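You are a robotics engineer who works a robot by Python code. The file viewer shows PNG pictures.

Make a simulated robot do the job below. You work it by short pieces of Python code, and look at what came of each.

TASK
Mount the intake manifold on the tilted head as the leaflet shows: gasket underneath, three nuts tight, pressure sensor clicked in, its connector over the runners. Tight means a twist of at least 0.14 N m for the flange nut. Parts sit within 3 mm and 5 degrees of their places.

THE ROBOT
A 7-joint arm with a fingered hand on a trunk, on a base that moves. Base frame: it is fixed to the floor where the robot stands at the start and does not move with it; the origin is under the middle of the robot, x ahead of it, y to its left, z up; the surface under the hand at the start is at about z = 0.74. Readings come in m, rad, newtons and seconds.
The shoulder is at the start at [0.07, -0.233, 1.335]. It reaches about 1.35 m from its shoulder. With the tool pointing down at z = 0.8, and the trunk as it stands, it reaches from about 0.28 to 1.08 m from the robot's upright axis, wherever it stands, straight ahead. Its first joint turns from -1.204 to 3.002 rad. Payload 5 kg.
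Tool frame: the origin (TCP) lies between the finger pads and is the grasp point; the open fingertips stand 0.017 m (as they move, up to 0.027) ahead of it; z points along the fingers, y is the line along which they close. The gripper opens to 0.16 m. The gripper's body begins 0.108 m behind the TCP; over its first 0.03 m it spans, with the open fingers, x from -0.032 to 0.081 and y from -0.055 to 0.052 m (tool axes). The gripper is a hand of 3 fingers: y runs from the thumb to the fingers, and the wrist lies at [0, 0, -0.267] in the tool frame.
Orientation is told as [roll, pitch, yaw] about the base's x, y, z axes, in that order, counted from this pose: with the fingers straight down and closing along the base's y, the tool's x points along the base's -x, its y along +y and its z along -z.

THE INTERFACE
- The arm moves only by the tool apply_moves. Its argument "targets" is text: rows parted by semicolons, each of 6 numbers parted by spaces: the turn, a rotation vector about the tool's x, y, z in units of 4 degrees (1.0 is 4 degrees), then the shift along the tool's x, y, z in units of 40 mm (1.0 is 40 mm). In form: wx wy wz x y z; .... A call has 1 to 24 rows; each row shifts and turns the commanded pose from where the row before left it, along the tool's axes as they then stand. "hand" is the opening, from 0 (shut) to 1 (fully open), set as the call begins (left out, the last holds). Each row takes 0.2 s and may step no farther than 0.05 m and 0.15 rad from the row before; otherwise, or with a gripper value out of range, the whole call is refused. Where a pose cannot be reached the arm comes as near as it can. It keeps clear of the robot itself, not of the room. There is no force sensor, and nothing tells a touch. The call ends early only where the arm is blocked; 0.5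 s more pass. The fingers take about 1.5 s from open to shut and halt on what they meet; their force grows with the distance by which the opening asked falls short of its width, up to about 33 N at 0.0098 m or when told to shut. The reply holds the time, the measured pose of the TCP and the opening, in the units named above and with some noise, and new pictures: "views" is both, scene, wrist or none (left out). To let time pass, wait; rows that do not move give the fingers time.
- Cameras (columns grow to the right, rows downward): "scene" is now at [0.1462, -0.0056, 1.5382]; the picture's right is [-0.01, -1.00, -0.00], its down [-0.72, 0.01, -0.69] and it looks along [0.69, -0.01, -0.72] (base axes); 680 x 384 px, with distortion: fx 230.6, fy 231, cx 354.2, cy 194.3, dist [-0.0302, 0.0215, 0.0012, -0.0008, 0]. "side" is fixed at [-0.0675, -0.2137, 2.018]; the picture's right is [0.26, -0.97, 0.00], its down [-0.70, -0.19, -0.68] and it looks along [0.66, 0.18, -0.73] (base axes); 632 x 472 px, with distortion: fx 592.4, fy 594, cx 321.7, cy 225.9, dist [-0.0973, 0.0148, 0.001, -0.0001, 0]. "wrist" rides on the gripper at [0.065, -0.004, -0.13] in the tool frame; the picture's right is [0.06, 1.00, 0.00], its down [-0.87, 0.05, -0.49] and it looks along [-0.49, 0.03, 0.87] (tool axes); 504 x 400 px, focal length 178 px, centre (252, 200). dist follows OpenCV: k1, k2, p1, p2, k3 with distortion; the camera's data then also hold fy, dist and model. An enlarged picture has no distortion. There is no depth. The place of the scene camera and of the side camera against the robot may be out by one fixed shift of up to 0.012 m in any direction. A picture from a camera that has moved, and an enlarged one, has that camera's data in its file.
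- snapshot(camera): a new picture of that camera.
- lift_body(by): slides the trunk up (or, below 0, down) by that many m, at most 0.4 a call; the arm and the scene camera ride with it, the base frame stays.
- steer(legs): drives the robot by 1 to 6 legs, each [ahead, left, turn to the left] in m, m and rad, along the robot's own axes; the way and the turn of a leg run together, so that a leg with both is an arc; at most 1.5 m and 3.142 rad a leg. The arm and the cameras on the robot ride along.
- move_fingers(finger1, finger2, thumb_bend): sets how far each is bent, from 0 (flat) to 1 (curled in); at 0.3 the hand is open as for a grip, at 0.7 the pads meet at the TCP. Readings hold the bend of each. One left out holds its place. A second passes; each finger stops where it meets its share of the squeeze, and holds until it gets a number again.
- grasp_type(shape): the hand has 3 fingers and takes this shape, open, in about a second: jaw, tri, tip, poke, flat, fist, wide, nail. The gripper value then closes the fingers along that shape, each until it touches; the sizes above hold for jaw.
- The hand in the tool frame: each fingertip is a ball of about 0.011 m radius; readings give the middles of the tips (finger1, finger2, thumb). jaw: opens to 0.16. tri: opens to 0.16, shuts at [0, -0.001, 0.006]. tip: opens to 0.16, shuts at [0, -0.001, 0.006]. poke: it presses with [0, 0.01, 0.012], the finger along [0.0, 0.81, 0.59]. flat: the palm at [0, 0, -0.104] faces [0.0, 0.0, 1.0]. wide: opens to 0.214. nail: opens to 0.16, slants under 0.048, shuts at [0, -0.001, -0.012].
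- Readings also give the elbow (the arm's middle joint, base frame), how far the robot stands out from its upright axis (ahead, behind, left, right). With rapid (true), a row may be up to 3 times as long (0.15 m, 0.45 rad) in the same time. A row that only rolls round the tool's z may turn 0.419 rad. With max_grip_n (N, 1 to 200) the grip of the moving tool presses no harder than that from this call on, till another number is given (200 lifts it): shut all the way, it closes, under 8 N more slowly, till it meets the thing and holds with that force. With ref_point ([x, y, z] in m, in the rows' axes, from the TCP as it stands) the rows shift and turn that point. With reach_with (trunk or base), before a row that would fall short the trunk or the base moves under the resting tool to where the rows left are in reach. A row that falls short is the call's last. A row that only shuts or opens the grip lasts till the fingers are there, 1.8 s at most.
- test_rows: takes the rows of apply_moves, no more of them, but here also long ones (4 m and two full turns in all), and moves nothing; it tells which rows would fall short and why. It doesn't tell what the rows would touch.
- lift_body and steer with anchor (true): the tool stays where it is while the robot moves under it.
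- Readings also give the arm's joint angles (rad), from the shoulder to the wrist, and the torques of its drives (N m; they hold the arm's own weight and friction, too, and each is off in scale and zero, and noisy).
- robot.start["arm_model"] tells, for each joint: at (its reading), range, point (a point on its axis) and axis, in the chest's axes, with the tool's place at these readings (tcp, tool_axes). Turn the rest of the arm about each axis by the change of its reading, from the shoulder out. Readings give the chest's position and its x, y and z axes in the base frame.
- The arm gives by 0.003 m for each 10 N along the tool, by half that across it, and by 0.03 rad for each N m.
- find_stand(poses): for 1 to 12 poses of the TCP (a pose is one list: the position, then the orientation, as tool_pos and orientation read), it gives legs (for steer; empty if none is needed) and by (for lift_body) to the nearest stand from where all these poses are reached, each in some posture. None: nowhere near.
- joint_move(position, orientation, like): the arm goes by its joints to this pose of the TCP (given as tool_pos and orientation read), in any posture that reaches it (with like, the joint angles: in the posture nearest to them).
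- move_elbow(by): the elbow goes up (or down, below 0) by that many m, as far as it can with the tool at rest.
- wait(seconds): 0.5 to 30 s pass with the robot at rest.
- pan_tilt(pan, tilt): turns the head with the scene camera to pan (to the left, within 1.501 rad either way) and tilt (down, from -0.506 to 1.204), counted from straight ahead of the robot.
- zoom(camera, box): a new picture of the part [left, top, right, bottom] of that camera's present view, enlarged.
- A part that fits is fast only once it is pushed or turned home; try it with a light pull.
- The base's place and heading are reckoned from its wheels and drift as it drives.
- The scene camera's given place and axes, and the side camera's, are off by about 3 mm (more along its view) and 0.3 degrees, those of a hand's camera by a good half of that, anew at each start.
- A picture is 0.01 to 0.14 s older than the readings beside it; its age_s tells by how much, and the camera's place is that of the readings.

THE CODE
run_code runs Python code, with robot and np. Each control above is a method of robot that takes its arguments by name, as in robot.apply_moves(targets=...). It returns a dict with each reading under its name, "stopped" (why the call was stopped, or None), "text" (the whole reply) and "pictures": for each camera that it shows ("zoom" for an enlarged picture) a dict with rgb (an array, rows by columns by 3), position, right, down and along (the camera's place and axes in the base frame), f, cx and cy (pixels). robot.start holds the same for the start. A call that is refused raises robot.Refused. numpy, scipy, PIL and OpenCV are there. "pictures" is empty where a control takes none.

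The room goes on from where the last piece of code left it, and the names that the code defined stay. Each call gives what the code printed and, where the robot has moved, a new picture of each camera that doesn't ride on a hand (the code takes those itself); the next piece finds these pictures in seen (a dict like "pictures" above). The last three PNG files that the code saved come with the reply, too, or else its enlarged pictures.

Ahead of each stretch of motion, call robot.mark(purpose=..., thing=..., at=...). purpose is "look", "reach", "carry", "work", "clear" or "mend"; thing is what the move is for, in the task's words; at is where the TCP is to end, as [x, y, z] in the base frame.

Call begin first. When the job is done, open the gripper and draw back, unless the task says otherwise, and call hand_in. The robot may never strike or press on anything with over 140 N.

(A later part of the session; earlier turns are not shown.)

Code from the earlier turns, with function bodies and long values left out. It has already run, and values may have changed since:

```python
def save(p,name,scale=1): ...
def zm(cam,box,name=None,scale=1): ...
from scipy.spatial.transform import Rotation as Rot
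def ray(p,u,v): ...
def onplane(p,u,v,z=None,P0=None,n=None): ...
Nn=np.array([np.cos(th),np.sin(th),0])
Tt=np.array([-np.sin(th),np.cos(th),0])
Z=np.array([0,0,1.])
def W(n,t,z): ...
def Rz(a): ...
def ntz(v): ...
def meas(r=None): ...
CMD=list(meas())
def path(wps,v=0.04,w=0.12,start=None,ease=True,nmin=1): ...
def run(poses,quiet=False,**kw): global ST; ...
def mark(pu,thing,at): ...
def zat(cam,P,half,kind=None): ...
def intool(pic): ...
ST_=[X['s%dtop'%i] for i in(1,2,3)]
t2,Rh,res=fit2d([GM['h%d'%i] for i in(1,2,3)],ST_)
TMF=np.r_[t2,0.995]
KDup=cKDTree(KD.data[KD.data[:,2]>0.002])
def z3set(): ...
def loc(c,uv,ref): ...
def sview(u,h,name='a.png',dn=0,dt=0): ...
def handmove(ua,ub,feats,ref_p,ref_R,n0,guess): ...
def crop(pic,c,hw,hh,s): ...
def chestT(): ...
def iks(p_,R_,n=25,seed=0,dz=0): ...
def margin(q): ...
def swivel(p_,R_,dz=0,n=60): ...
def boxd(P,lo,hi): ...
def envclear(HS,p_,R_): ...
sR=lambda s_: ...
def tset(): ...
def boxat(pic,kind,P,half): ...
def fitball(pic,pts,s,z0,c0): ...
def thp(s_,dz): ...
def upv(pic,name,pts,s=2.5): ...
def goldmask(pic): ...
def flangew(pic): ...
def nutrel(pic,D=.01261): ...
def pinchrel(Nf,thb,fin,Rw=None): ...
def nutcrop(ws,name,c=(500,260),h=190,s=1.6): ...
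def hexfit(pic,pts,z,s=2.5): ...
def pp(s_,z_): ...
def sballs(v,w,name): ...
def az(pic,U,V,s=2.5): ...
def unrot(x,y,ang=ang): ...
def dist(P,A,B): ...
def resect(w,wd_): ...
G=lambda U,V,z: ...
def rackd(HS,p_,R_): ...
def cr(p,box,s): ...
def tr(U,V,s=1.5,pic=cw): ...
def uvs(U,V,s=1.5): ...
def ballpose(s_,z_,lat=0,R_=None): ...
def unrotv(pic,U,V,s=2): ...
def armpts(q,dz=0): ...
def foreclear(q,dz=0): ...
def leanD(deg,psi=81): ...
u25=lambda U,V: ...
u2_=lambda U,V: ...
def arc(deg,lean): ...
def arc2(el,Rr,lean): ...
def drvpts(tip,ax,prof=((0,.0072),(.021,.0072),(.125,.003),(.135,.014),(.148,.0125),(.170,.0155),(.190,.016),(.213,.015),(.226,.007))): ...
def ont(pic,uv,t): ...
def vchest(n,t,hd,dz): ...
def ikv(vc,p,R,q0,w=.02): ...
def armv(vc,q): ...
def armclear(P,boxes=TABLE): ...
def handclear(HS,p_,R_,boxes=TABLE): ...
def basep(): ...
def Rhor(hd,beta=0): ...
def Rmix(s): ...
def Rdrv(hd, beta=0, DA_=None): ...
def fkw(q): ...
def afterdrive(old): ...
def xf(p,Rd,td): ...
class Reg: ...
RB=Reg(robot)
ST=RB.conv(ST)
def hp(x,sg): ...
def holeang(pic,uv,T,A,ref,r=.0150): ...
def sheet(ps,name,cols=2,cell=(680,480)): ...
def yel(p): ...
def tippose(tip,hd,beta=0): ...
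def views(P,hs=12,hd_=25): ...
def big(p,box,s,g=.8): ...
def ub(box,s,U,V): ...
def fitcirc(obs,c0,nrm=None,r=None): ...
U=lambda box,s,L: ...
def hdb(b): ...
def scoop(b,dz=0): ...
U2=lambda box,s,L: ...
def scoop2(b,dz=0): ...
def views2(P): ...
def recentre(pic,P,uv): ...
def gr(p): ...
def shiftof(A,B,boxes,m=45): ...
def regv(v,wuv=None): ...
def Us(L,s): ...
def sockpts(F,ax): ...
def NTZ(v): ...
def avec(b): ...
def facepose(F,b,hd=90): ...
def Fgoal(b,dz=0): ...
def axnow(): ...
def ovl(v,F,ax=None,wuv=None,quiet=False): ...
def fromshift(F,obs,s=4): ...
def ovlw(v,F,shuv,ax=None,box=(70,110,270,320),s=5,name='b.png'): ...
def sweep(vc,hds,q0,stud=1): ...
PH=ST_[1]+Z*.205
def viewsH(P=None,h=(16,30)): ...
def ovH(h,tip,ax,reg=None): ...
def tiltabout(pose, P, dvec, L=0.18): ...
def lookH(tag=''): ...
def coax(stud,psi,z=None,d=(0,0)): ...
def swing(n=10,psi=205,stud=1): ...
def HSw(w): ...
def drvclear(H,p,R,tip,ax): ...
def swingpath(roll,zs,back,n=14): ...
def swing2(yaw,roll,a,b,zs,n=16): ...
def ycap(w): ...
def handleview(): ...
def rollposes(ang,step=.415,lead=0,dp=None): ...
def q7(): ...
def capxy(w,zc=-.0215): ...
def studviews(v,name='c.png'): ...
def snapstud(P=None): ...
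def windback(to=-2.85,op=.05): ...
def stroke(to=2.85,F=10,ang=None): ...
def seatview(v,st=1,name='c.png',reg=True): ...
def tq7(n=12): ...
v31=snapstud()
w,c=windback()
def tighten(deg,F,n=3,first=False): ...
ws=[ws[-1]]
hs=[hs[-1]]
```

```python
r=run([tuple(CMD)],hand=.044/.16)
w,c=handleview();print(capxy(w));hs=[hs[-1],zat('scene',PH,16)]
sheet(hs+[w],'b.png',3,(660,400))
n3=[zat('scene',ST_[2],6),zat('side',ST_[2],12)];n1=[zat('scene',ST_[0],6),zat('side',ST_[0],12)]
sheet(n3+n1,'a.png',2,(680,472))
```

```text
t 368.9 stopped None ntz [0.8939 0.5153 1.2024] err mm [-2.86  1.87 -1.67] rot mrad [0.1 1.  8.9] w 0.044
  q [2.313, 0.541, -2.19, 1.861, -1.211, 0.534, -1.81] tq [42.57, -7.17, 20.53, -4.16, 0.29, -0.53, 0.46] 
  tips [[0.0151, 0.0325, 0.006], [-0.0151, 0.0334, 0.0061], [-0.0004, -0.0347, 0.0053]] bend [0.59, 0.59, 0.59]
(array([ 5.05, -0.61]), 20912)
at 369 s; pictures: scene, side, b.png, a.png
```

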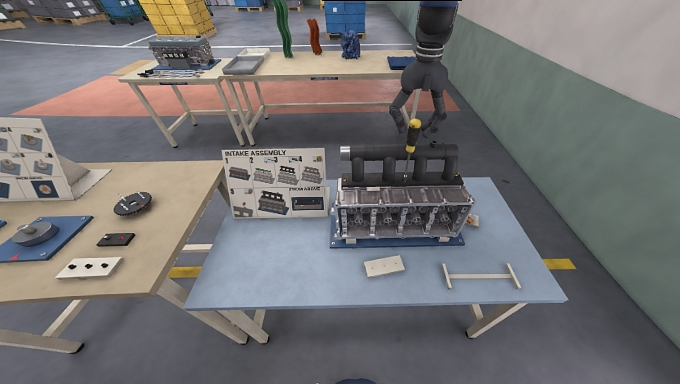

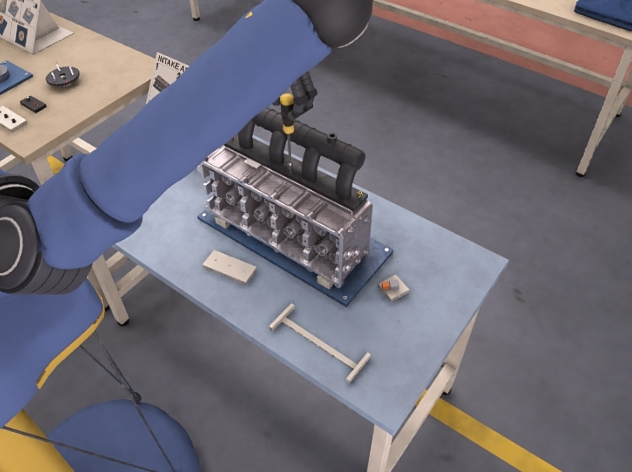

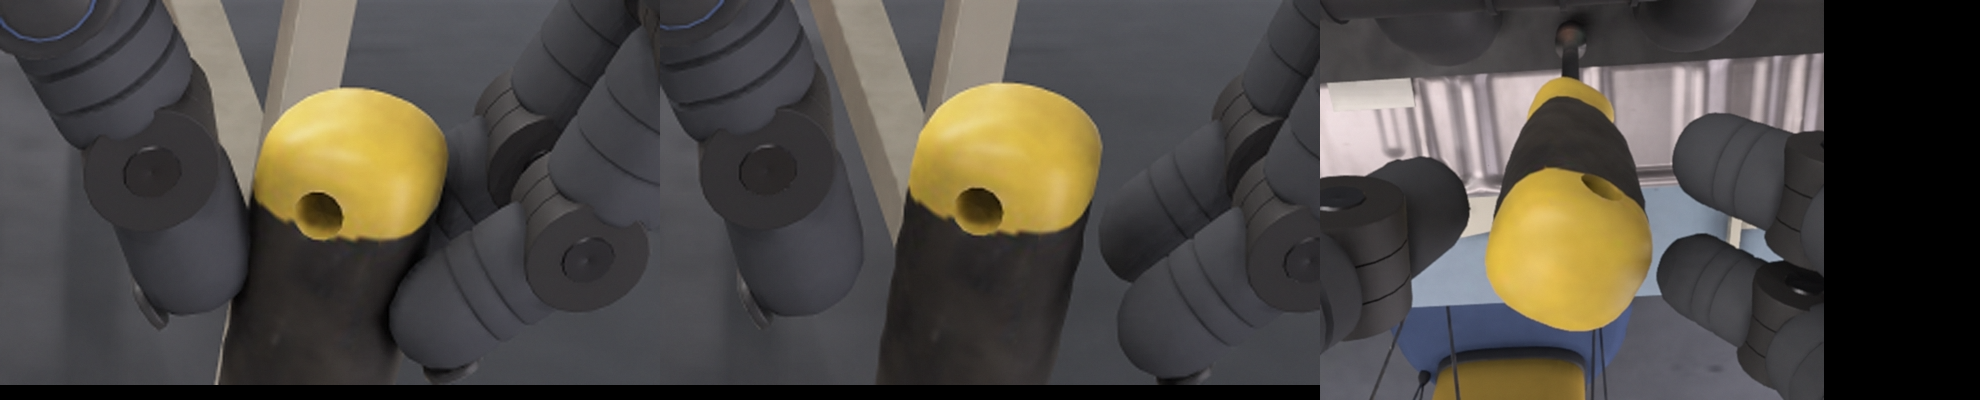

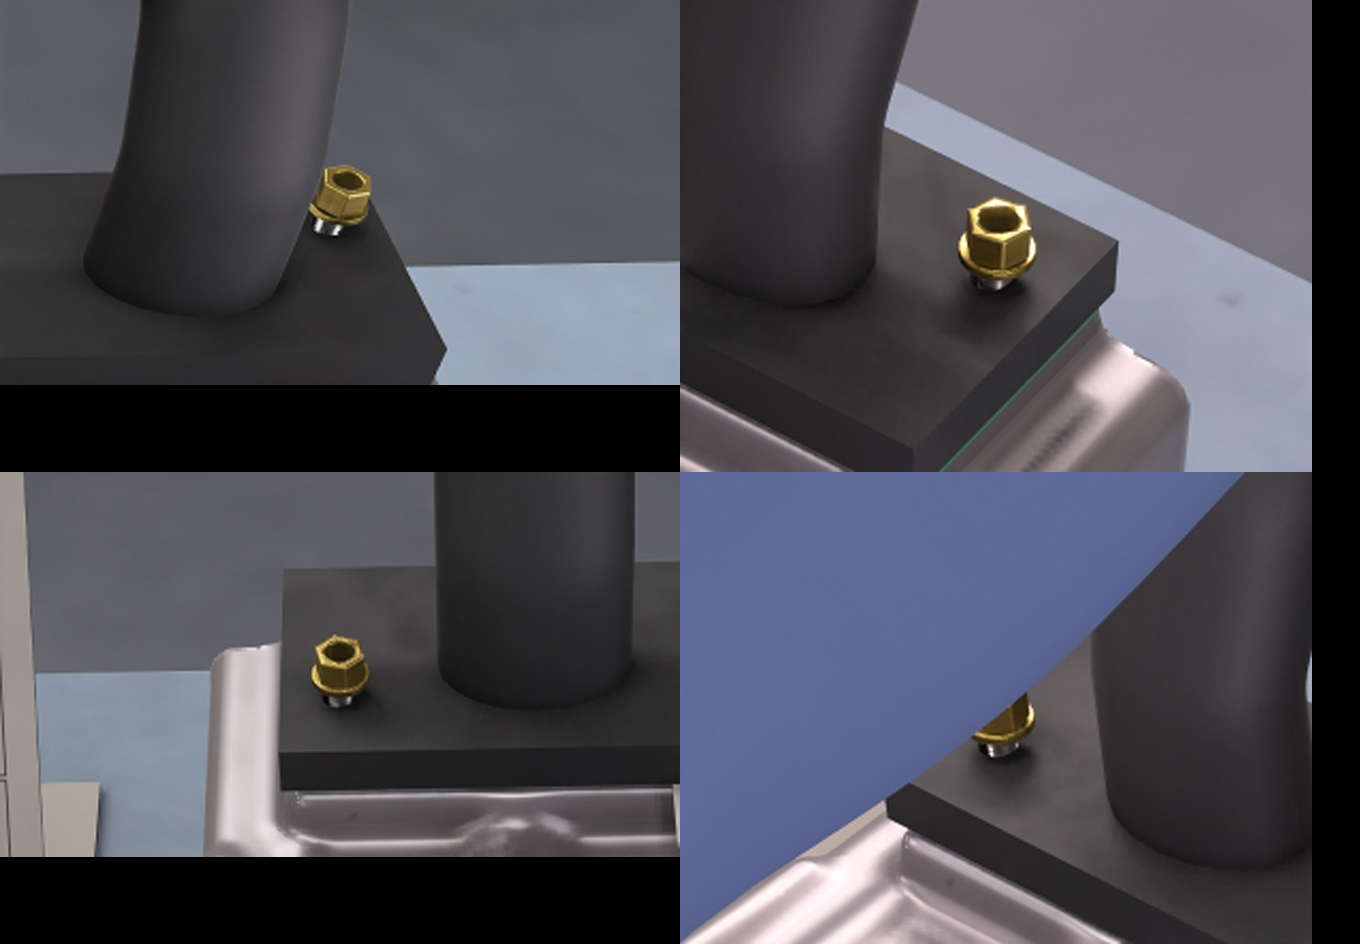

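```python
lf=zm('scene',(220,145,335,222));save(lf,'a.png',2.2)
A=big(n3[0],(290,150,390,250),7);B=big(n3[1],(266,186,366,306),7);C=big(n1[0],(290,145,390,245),7)
sheet([A,B],'b.png',2,(700,840));C.save('c.png')
for st in (0,2):
    S=np.array([np.r_[ST_[st]+Z*s,r] for s,r in [(s,.0075) for s in np.arange(0,.022,.005)]+[(s,.003) for s in np.arange(.03,.125,.005)]+[(s,.016) for s in np.arange(.125,.22,.01)]])
    print(st,((KDup.query((S[:,:3]-TMF)@Rh)[0]-S[:,3])*1e3).round())
```

```text
0 [ 16.  16.  16.  16.  16.  22.  22.  23.  24.  25.  26.  24.  23.  22.  22.  22.  23.  24.  26.  28.  30.  33.  36.  39.  29.  37.  45.  53.  61.
  70.  79.  88.  97. 107.]
2 [ 11.  11.  11.  11.  10.  14.  14.  13.  13.  13.  13.  13.  14.  15.  15.  15.  15.  15.  16.  18.  20.  22.  25.  29.  19.  27.  36.  45.  54.
  63.  73.  82.  92. 102.]
at 369 s; pictures: a.png, b.png, c.png
```

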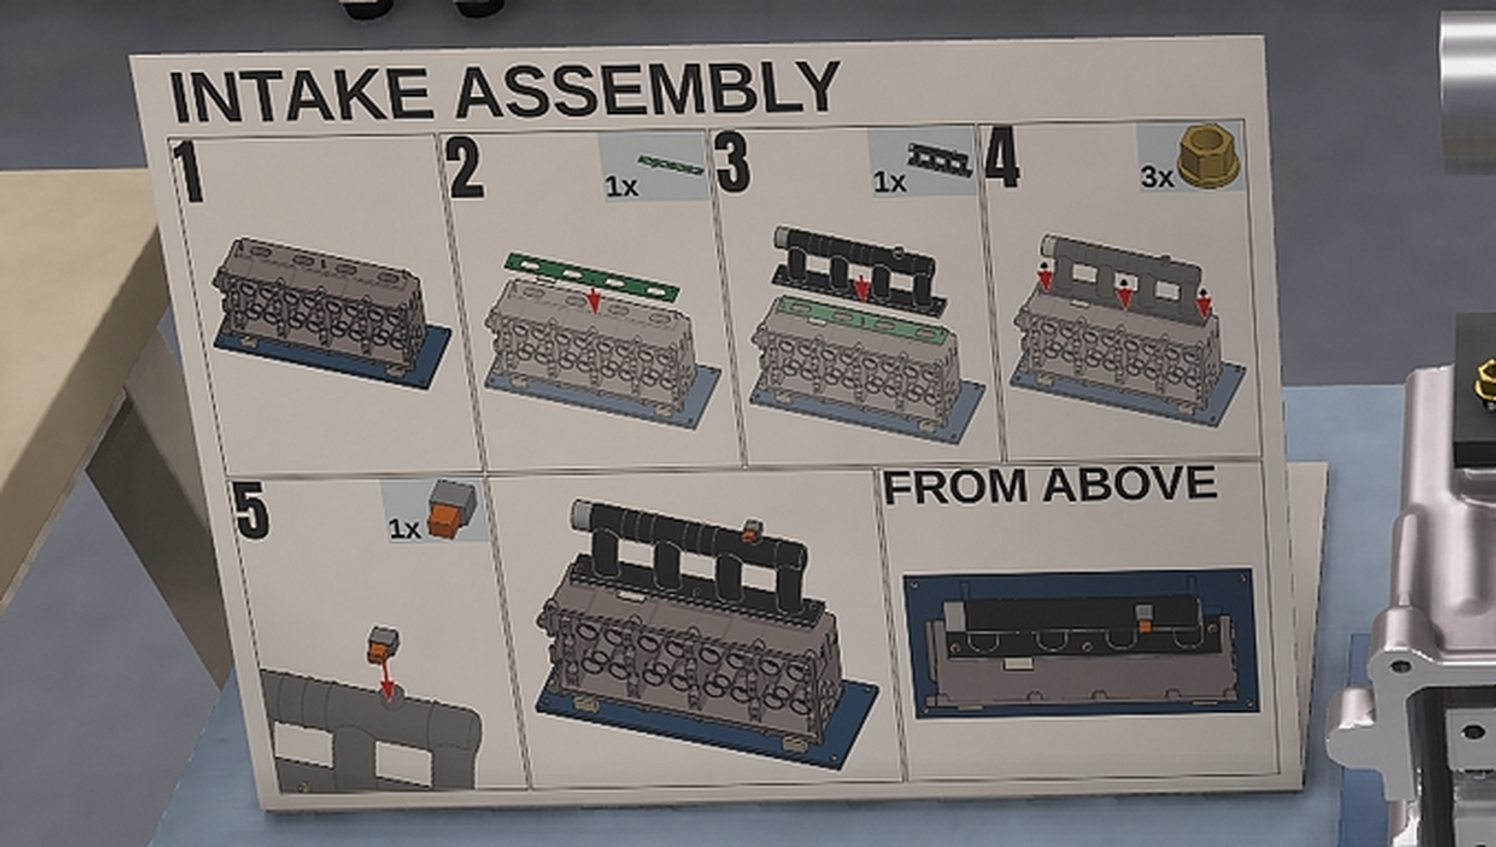

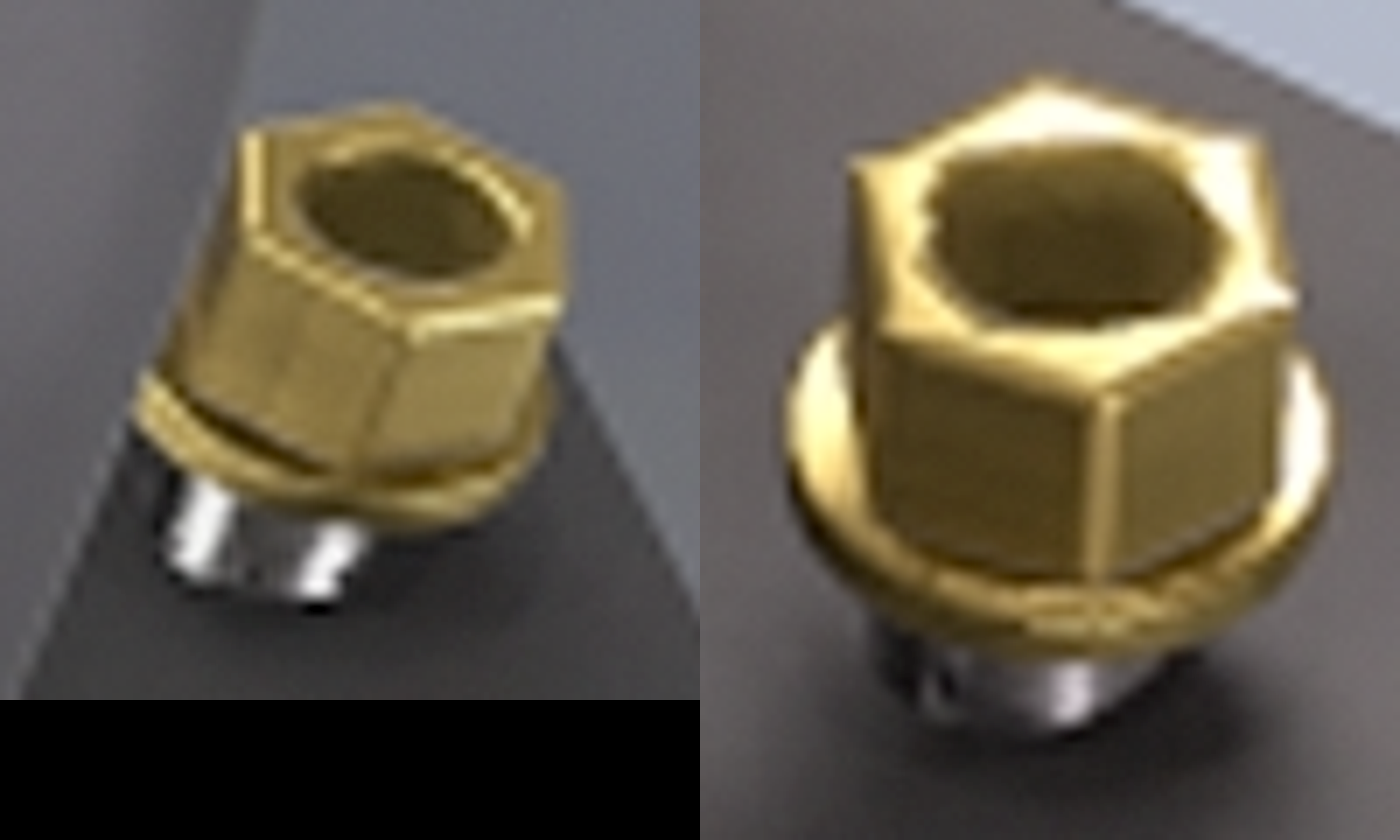

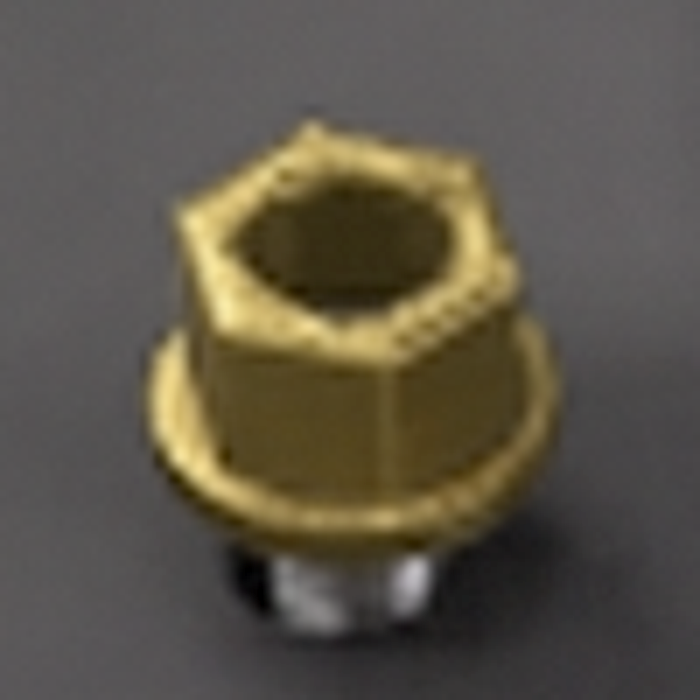

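```python
def hexw(pic,box,s,pts,z):
    P_=np.array([onplane(pic,*ub(box,s,U,V),z=z) for U,V in pts]);c=P_.mean(0);d=P_-c
    a=np.arctan2(d@Tt,d@Nn);return ntz(c).round(4),round((np.degrees(np.angle(np.exp(6j*a).sum())/6))%60,1),(np.linalg.norm(d,axis=1)*1e3).round(1)
ZT=1.0088
print('n3 scene',hexw(n3[0],(290,150),7,[(243,130),(398,103),(563,185),(560,305),(408,335),(247,245)],ZT))
print('n3 side',hexw(n3[1],(266,186),7,[(153,162),(347,75),(557,135),(593,305),(405,398),(188,333)],ZT))
print('n1 scene',hexw(n1[0],(290,145),7,[(180,215),(313,123),(478,160),(517,275),(390,360),(222,330)],ZT))
# hang hole in the wrist picture
big(w,(150,150,350,350),4).save('a.png');big(hs[-1],(230,60,470,260),4).save('b.png')
def tipclear(tip):
    S=np.array([np.r_[tip+Z*s,r] for s,r in [(s,.0075) for s in np.arange(0.007,.022,.005)]+[(s,.003) for s in np.arange(.03,.125,.005)]+[(s,.016) for s in np.arange(.14,.22,.01)]])
    return round((KDup.query((S[:,:3]-TMF)@Rh)[0]-S[:,3]).min()*1e3)
for n_ in (.897,.88,.87,.86,.85): print(n_,[tipclear(W(n_,t_,1.015)) for t_ in np.arange(.30,.74,.02)])
```

```text
n3 scene (array([0.9225, 0.3186, 1.0088]), np.float64(41.9), array([5.8, 5.9, 5.9, 5.7, 6.1, 5.6]))
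n3 side (array([0.9236, 0.3187, 1.0088]), np.float64(41.5), array([5.8, 5.6, 5.7, 5.7, 5.7, 5.7]))
n1 scene (array([0.8993, 0.7214, 1.0088]), np.float64(13.4), array([5.6, 5.9, 5.6, 5.5, 5.7, 5.6]))
0.897 [29, 11, -4, -6, 0, 17, 15, -1, -7, -3, 13, 23, 5, -7, -6, 6, 24, 12, -3, -7, -1, 16]
0.88 [37, 22, 11, 9, 14, 27, 25, 13, 9, 12, 23, 31, 17, 10, 10, 18, 32, 23, 12, 9, 14, 25]
0.87 [43, 30, 21, 19, 23, 34, 33, 22, 19, 21, 31, 38, 26, 19, 19, 26, 38, 30, 21, 19, 23, 33]
0.86 [50, 38, 30, 28, 32, 42, 41, 32, 28, 31, 39, 45, 35, 29, 29, 35, 46, 39, 31, 28, 32, 41]
0.85 [57, 47, 40, 38, 42, 50, 49, 41, 38, 41, 48, 53, 44, 39, 39, 44, 54, 47, 40, 38, 41, 49]
at 369 s; pictures: a.png, b.png
```

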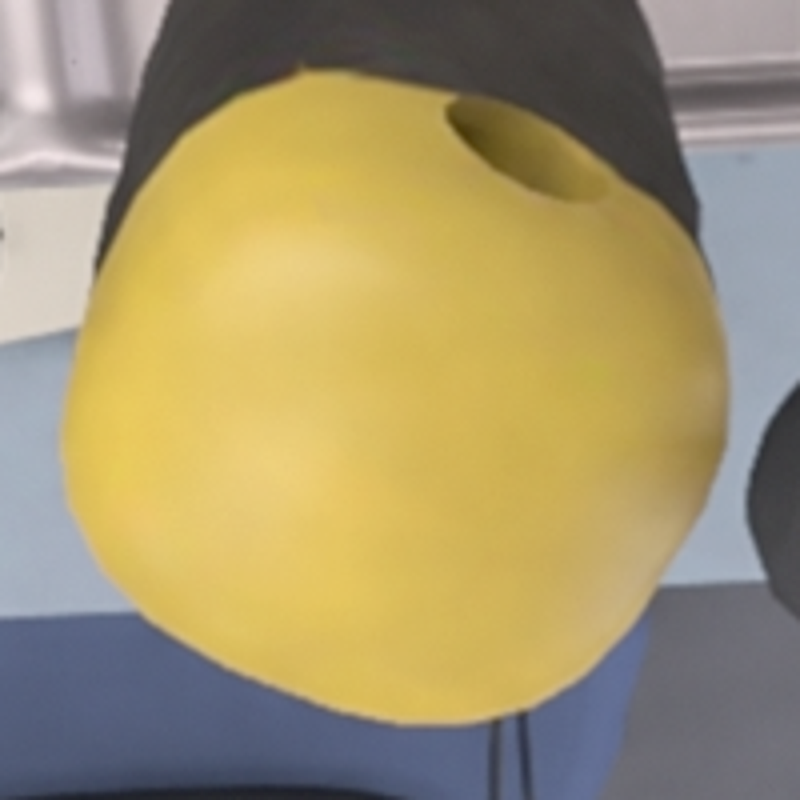

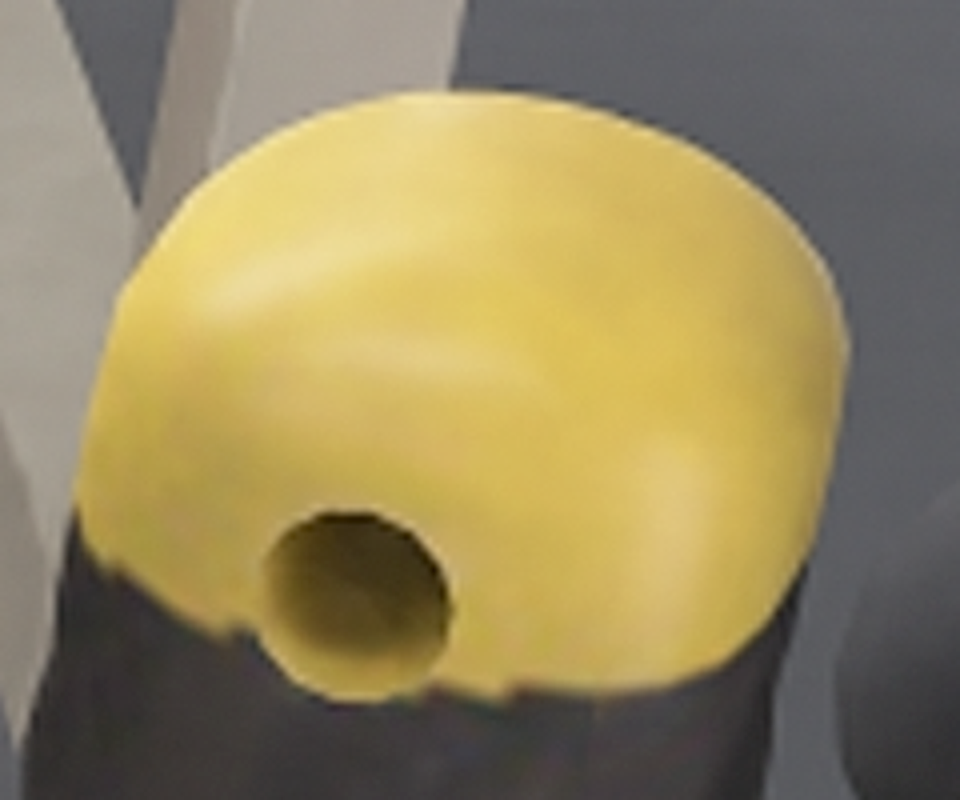

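```python
def holeang(pic,uv,Luv,Ruv,r=.0152,c0=None,axis=Z,e1=None,e2=None):
    # lateral offset of the hole against the middle between the two outline points
    dl,dr,dh=[ray(pic,*x)[1] for x in (Luv,Ruv,uv)];o=ray(pic,*uv)[0]
    f=lambda d:np.arctan2(d@e2,d@e1)
    wrap=lambda a:(a+np.pi)%(2*np.pi)-np.pi
    am=f(dl)+wrap(f(dr)-f(dl))/2;half=abs(wrap(f(dr)-f(dl)))/2;D=np.hypot((c0-o)@e1,(c0-o)@e2);da=wrap(f(dh)-am)
    ang=np.arcsin(D*np.sin(da)/r)-da
    return round(np.degrees(am+np.pi-ang)%360,1),round(2*D*np.sin(half)*1e3,1)
sb=lambda U,V:ub((230,60),4,U,V)
print('scene',holeang(hs[-1],sb(355,605),sb(76,500),sb(812,540),c0=ST_[1],e1=Nn,e2=Tt))
wb=lambda U,V:ub((150,150),4,U,V);wt=intool(w)
a=holeang(wt,wb(527,148),wb(80,330),wb(718,310),c0=np.zeros(3),e1=np.array([1.,0,0]),e2=np.array([0,1.,0]));print('wrist (tool)',a)
def hdg(v): return np.degrees(np.arctan2(v@Tt,v@Nn))
R=meas()[1];aa=np.radians(a[0]);print('-> heading',hdg(R@np.array([np.cos(aa),np.sin(aa),0]))%360,' tool x heading',hdg(R[:,0]),hdg(CMD[1][:,0]))
```

```text
scene (np.float64(151.5), np.float64(32.5))
wrist (tool) (np.float64(20.6), np.float64(33.5))
-> heading 332.5849528187764  tool x heading -6.8150377461887635 -7.324033014283317
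at 369 s; pictures: none, as the robot has not moved
```

```python
pc,Rc=CMD[0].copy(),CMD[1].copy()
off2=ntz(pc)-ntz(ST_[1]);print(off2)
def at(n,t,z,dpsi): return (W(n+off2[0],t+off2[1],z-.9965+ntz(pc)[2]),Rz(np.radians(dpsi))@Rc)
s1=ntz(ST_[0])
mark('carry','nut driver to the left flange nut',at(s1[0],s1[1],1.015,41.4)[0])
r=run([tuple(CMD)],hand=0,max_grip_n=15)
wA,_=handleview();print(capxy(wA))
if .017<ST['width']<.03:
    up=[at(.8968,.5156,z,0) for z in (.999,1.003,1.009)]
    rest=path([at(.893,.5156,1.019,1),at(.868,.545,1.022,8),at(.866,.62,1.022,22),at(.868,.69,1.022,34),at(s1[0]-.004,s1[1]-.002,1.019,40.5),at(s1[0],s1[1],1.0155,41.4)],v=.028,w=.12,start=up[-1])
    print(len(rest),min(tipclear(p-pc+ST_[1]-Z*.0086) for p,_ in rest))
    r=run(up+rest)
wB,_=handleview();print(capxy(wB));sheet([wA,wB],'a.png',2,(504,400))
n2=[zat('scene',ST_[1],6),zat('side',ST_[1],12)];m1=[zat('scene',ST_[0]+Z*.008,8),zat('side',ST_[0]+Z*.008,16)]
sheet(n2+m1,'b.png',2,(680,472))
```

```text
[-0.0001 -0.0021  0.1989]
t 370.4 stopped None ntz [0.8941 0.5154 1.202 ] err mm [-2.67  1.93 -2.07] rot mrad [-1.7  2.2  8.9] w 0.0241
  q [2.313, 0.541, -2.19, 1.861, -1.211, 0.534, -1.81] tq [43.77, -6.74, 20.78, -2.7, 0.07, -0.59, 0.32] 
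  tips [[0.0152, 0.0231, 0.0062], [-0.015, 0.021, 0.0065], [0.0003, -0.0248, 0.0054]] bend [0.64, 0.65, 0.63]
(array([5.12, 1.41]), 21200)
10 16
t 373.5 stopped None ntz [0.8971 0.7233 1.2223] err mm [-1.84  4.03 -0.77] rot mrad [-1.1 -2.  13.5] w 0.0236
  q [2.302, 0.227, -2.112, 1.738, -1.11, 0.635, -2.293] tq [46.07, 4.73, 19.33, -6.03, 0.19, -0.67, 0.52] 
  tips [[0.0152, 0.0231, 0.0062], [-0.0152, 0.0209, 0.0064], [0.0003, -0.0248, 0.0054]] bend [0.64, 0.65, 0.64]
(array([5.57, 1.78]), 20897)
at 373 s; pictures: scene, side, a.png, b.png
```

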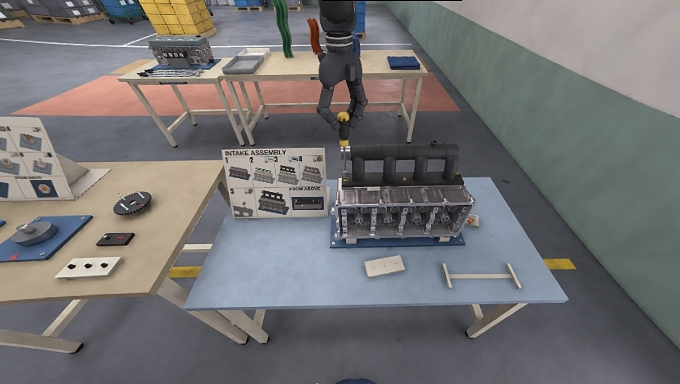

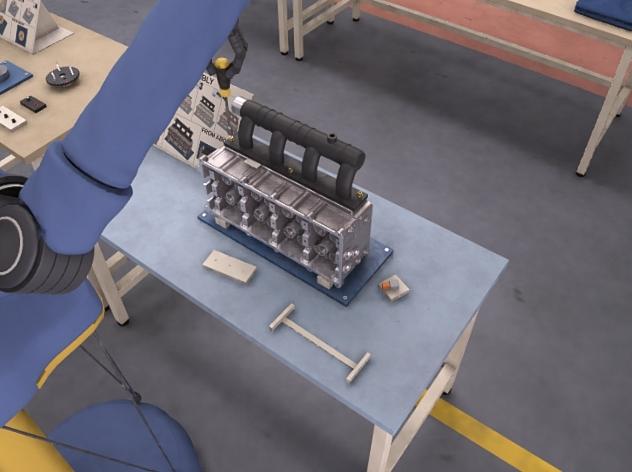

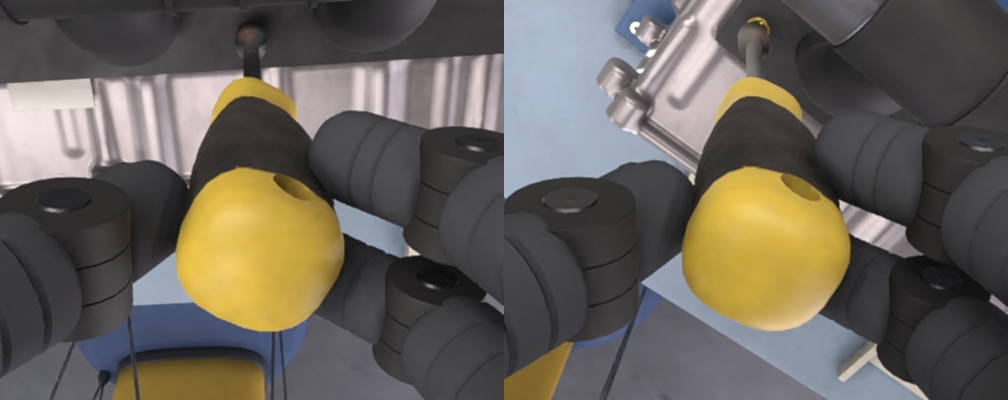

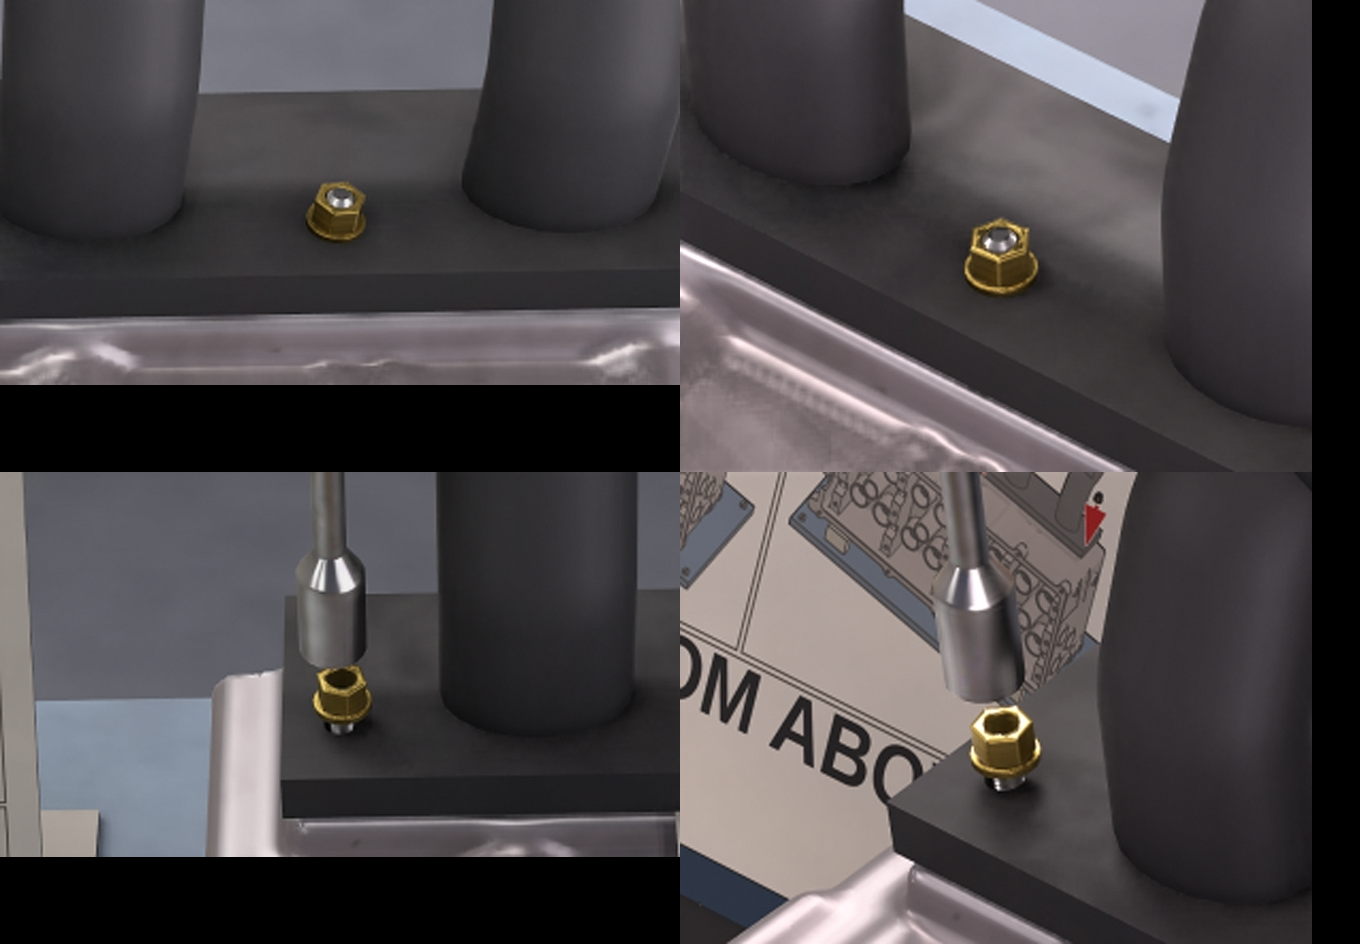

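```python
BS=(270,60,410,280);BD=(230,70,400,340)
sheet([big(m1[0],BS,5),big(m1[1],BD,4)],'a.png',2,(700,1100))
sheet([big(n2[0],(290,160,390,260),7),big(n2[1],(270,200,370,300),7)],'b.png',2,(700,700))
big(wB,(150,150,350,350),4).save('c.png')
```

```text
at 373 s; pictures: a.png, b.png, c.png
```

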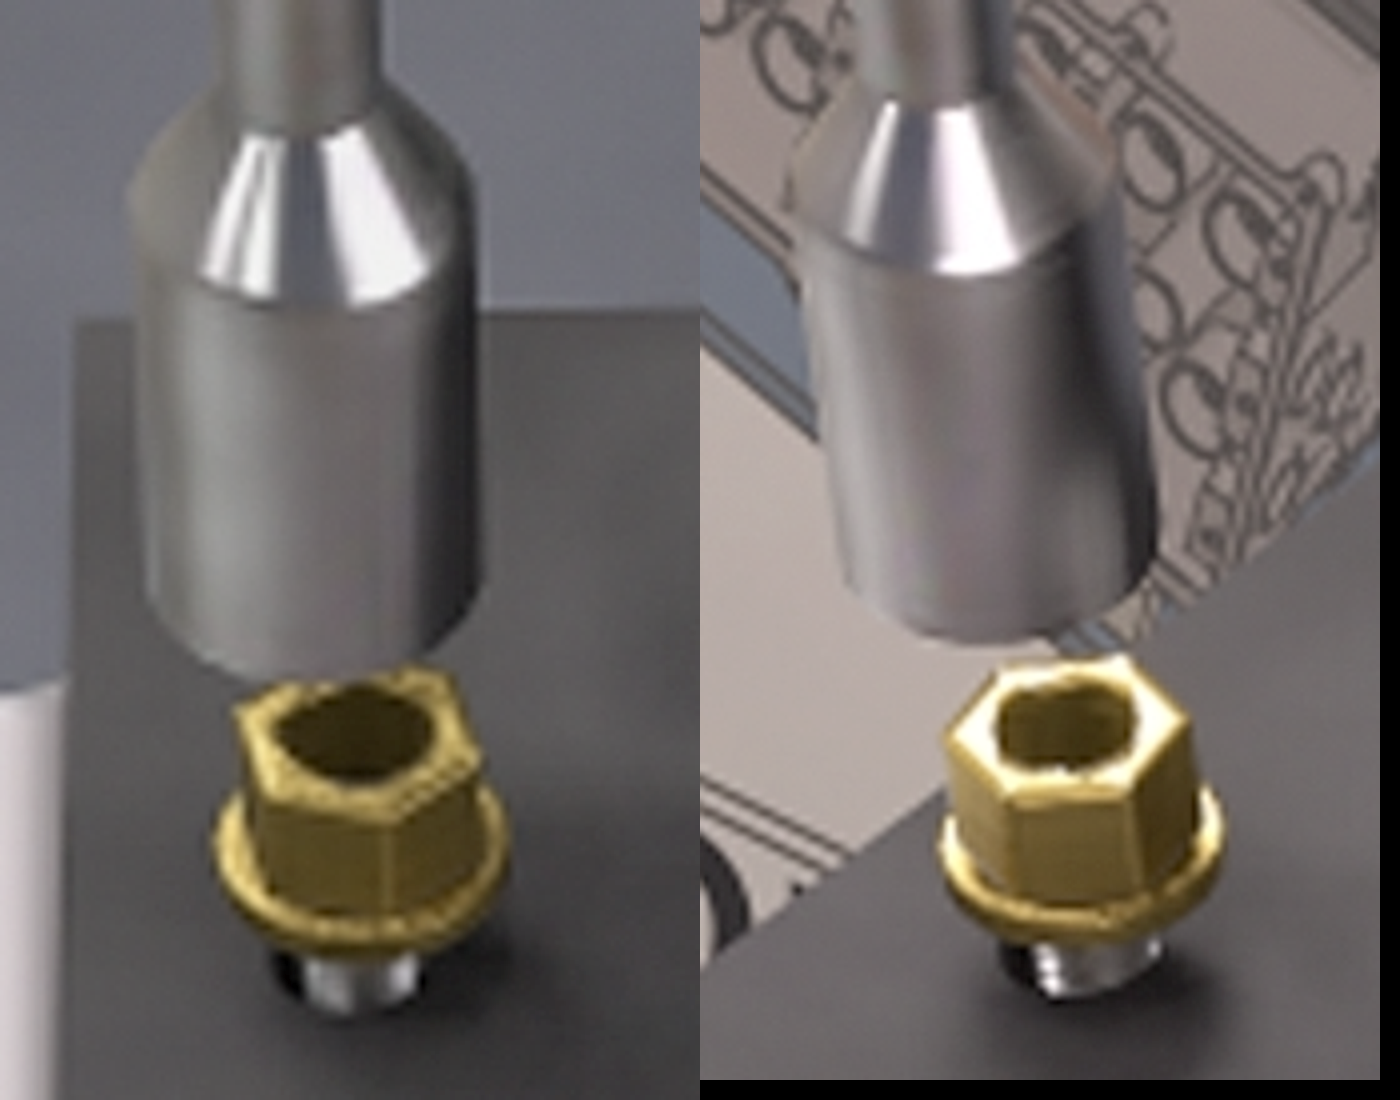

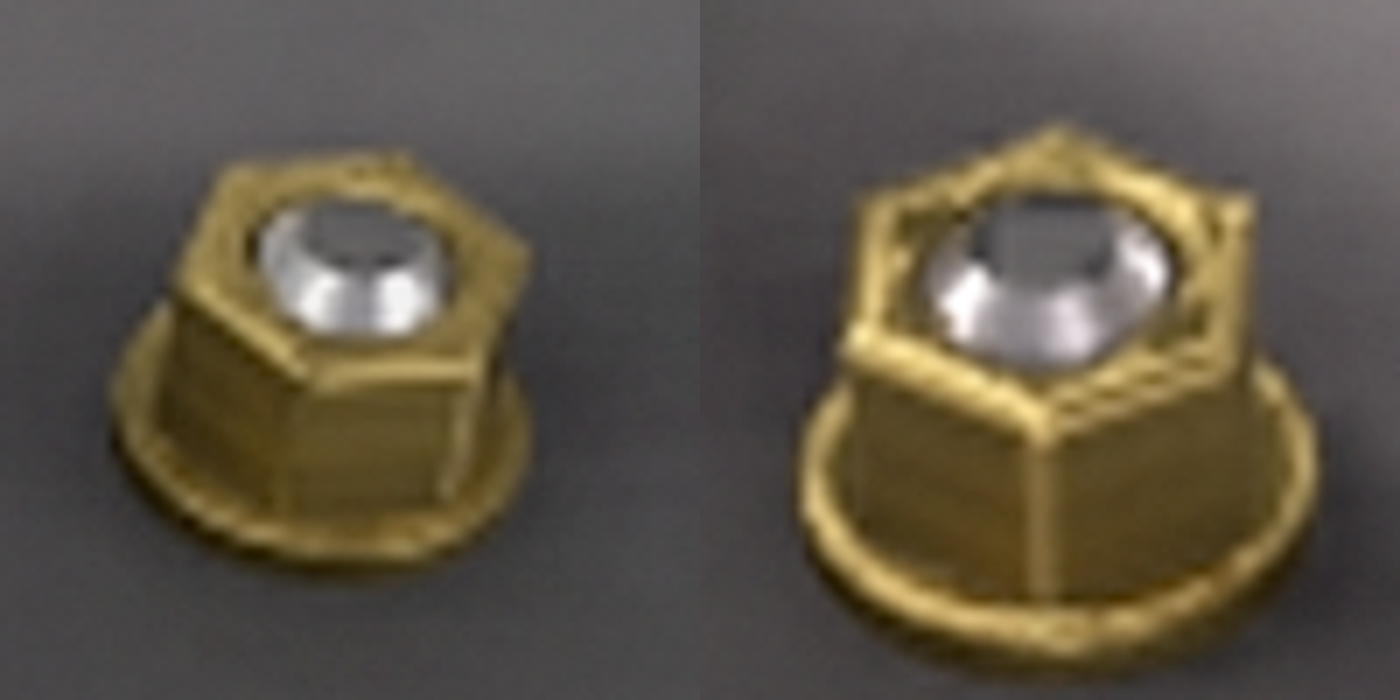

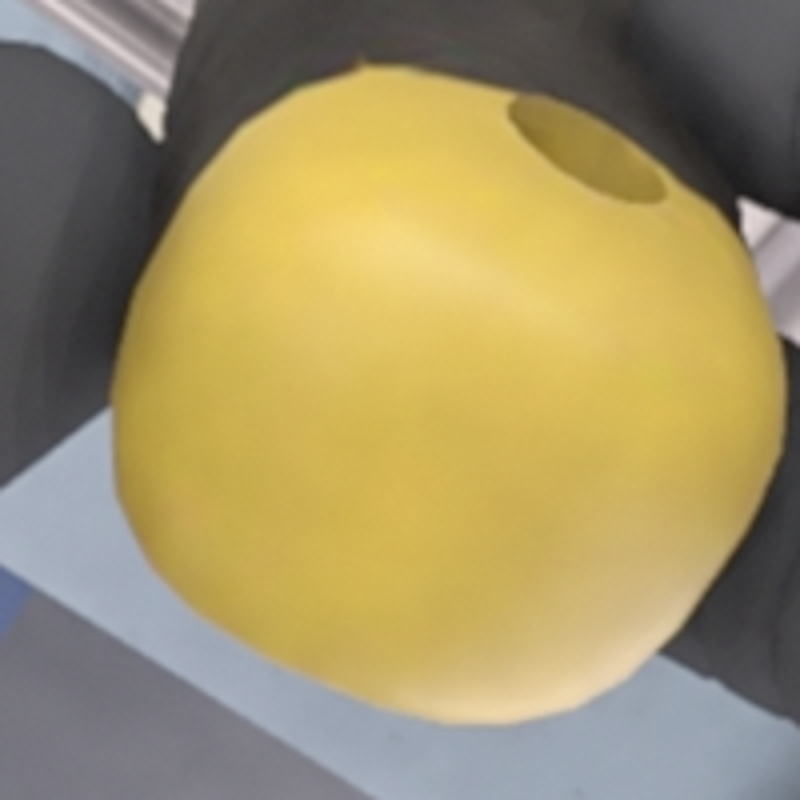

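```python
def azmid(pic,box,s,L,R_):
    a=[np.arctan2(ray(pic,*ub(box,s,*x))[1]@Tt,ray(pic,*ub(box,s,*x))[1]@Nn) for x in (L,R_)];return np.mean(a),abs(a[0]-a[1])
def latoff(obs,P):
    A=[];b=[]
    for pic,box,s,sock,nut in obs:
        a1,w1=azmid(pic,box,s,*sock);a0,w0=azmid(pic,box,s,*nut);d=P-np.array(pic['position']);D=np.hypot(d@Nn,d@Tt)
        A.append([-np.sin(a0),np.cos(a0)]);b.append((a1-a0)*D*1e3);print('  az %.1f lat %.2f widths %.1f %.1f'%(np.degrees(a0),b[-1],w1*D*1e3,w0*D*1e3))
    return np.linalg.lstsq(np.array(A),np.array(b),rcond=None)[0]
d=latoff([(m1[0],BS,5,[(146,590),(486,575)],[(214,848),(513,838)]),(m1[1],BD,4,[(140,570),(459,535)],[(240,855),(526,822)])],ST_[0]);print(d)
# height: front edges of the socket's end and of the nut's flange
def frontz(pic,box,s,uv,c,r):
    o,dd=ray(pic,*ub(box,s,*uv));h=dd.copy();h[2]=0;D=np.linalg.norm((c-o)[:2])-r;return o[2]+dd[2]/np.linalg.norm(h)*D
cS=ST_[0]+NTZ(np.r_[d,0]*1e-3)
print('socket end z',frontz(m1[0],BS,5,(318,683),cS,.0074),frontz(m1[1],BD,4,(312,645),cS,.0074),'flange bottom',frontz(m1[0],BS,5,(365,957),ST_[0],.0064),frontz(m1[1],BD,4,(395,947),ST_[0],.0064))
print('n2',hexw(n2[0],(290,160),7,[(228,172),(400,155),(527,255),(478,372),(305,385),(175,285)],1.003),hexw(n2[1],(270,200),7,[(165,205),(365,125),(550,200),(538,362),(345,425),(150,345)],1.003))
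print('n1 side',hexw(m1[1],BD,4,[(297,668),(425,657),(490,718),(432,793),(305,800),(245,738)],ZT))
a=holeang(intool(wB),wb(587,149),wb(128,330),wb(775,310),c0=np.zeros(3),e1=np.array([1.,0,0]),e2=np.array([0,1.,0]));R=meas()[1];aa=np.radians(a[0]);print(a,hdg(R@np.array([np.cos(aa),np.sin(aa),0]))%60)
```

```text
az 2.0 lat 1.58 widths 15.0 13.3
  az 47.2 lat 1.94 widths 14.6 13.2
[-1.2143  1.5399]
socket end z 1.0197530805992525 1.0200100815378454 flange bottom 1.0013789961187347 1.001607234848424
n2 (array([0.8975, 0.5153, 1.003 ]), np.float64(34.8), array([5.7, 5.9, 5.7, 5.8, 5.9, 5.8])) (array([0.8985, 0.5162, 1.003 ]), np.float64(35.2), array([5.5, 5.8, 5.7, 5.8, 5.6, 5.6]))
n1 side (array([0.8998, 0.7217, 1.0088]), np.float64(13.8), array([5.8, 5.8, 5.7, 5.9, 5.7, 5.6]))
(np.float64(21.8), np.float64(34.0)) 13.049625109574805
at 373 s; pictures: none, as the robot has not moved
```

```python
def shift(dn,dt,dz,dpsi=0): return (CMD[0]+NTZ(np.array([dn,dt,dz])*1e-3),Rz(np.radians(dpsi))@CMD[1])
r=run([shift(.9,-1.2,-4),shift(1.1,-1.4,-7.8)])
m2=[zat('scene',ST_[0]+Z*.008,8),zat('side',ST_[0]+Z*.008,16)]
sheet([big(m2[0],BS,5),big(m2[1],BD,4)],'a.png',2,(700,1100))
```

```text
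t 374.2 stopped None ntz [0.8977 0.7194 1.2129] err mm [-2.42  1.5  -2.37] rot mrad [-2.7 -3.1 12.5] w 0.0236
  q [2.292, 0.23, -2.115, 1.745, -1.105, 0.62, -2.288] tq [44.55, 4.96, 19.75, -5.22, 0.17, -0.65, 0.45] 
  tips [[0.0152, 0.0231, 0.0062], [-0.0152, 0.0209, 0.0064], [0.0003, -0.0248, 0.0054]] bend [0.64, 0.65, 0.64]
at 374 s; pictures: scene, side, a.png
```

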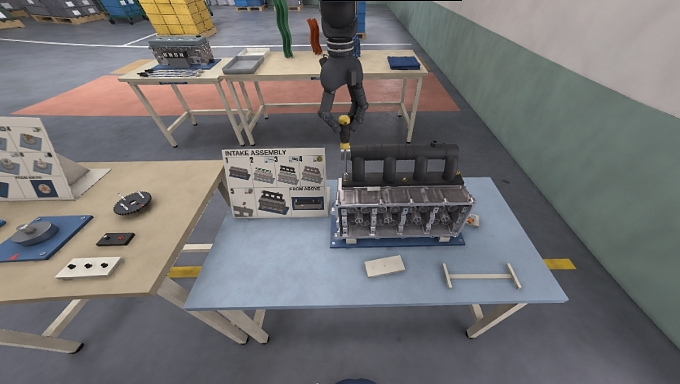

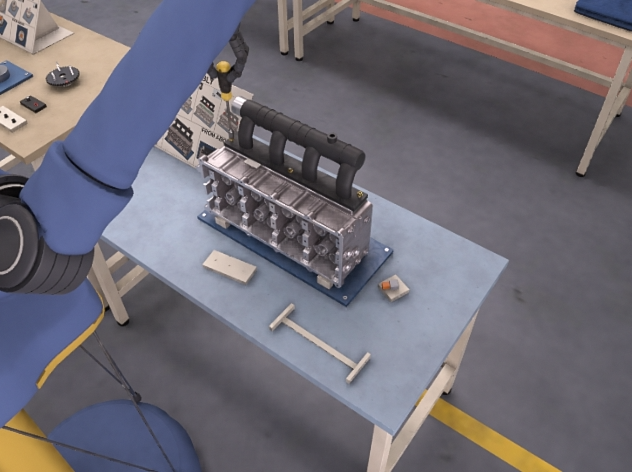

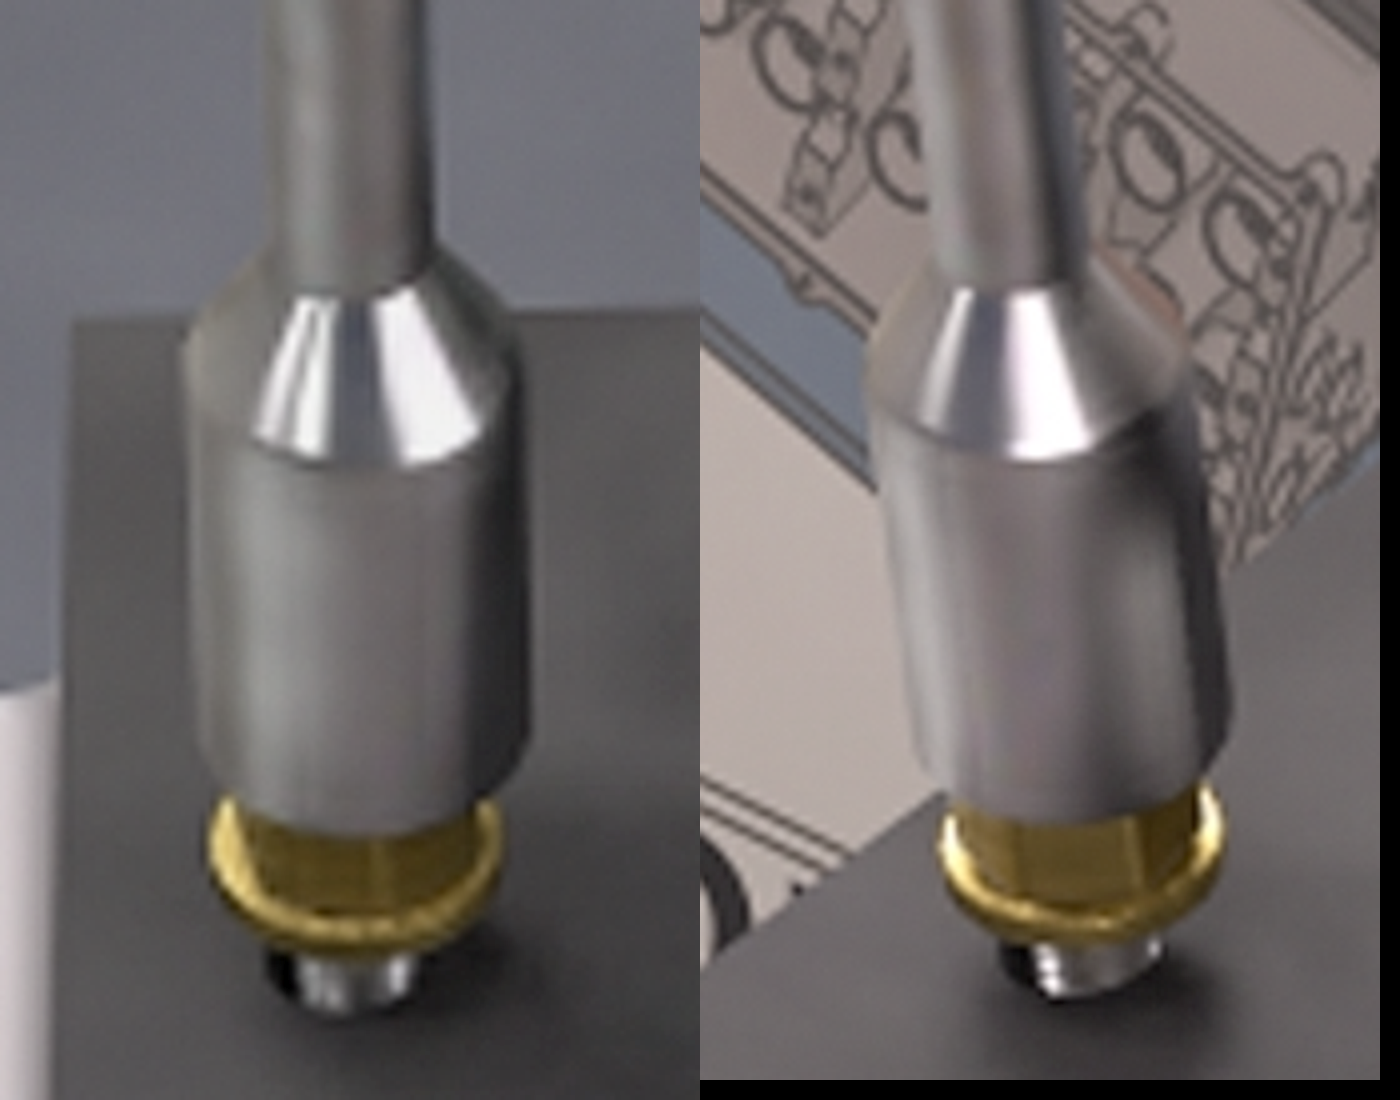

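```python
d=latoff([(m2[0],BS,5,[(196,745),(533,730)],[(207,848),(506,838)]),(m2[1],BD,4,[(214,755),(534,715)],[(240,855),(526,822)])],ST_[0]);print(d)
cS=ST_[0]+NTZ(np.r_[d,0]*1e-3)
print('socket end z',frontz(m2[0],BS,5,(368,840),cS,.0074),frontz(m2[1],BD,4,(385,822),cS,.0074),'flange bottom',frontz(m2[0],BS,5,(358,957),ST_[0],.0064),frontz(m2[1],BD,4,(395,947),ST_[0],.0064))
```

```text
az 1.9 lat -0.56 widths 15.0 13.3
  az 47.2 lat -0.26 widths 14.8 13.2
[-0.1698 -0.5653]
socket end z 1.0094436019308257 1.0100646325883111 flange bottom 1.0013538660218826 1.001607234848424
at 374 s; pictures: none, as the robot has not moved
```

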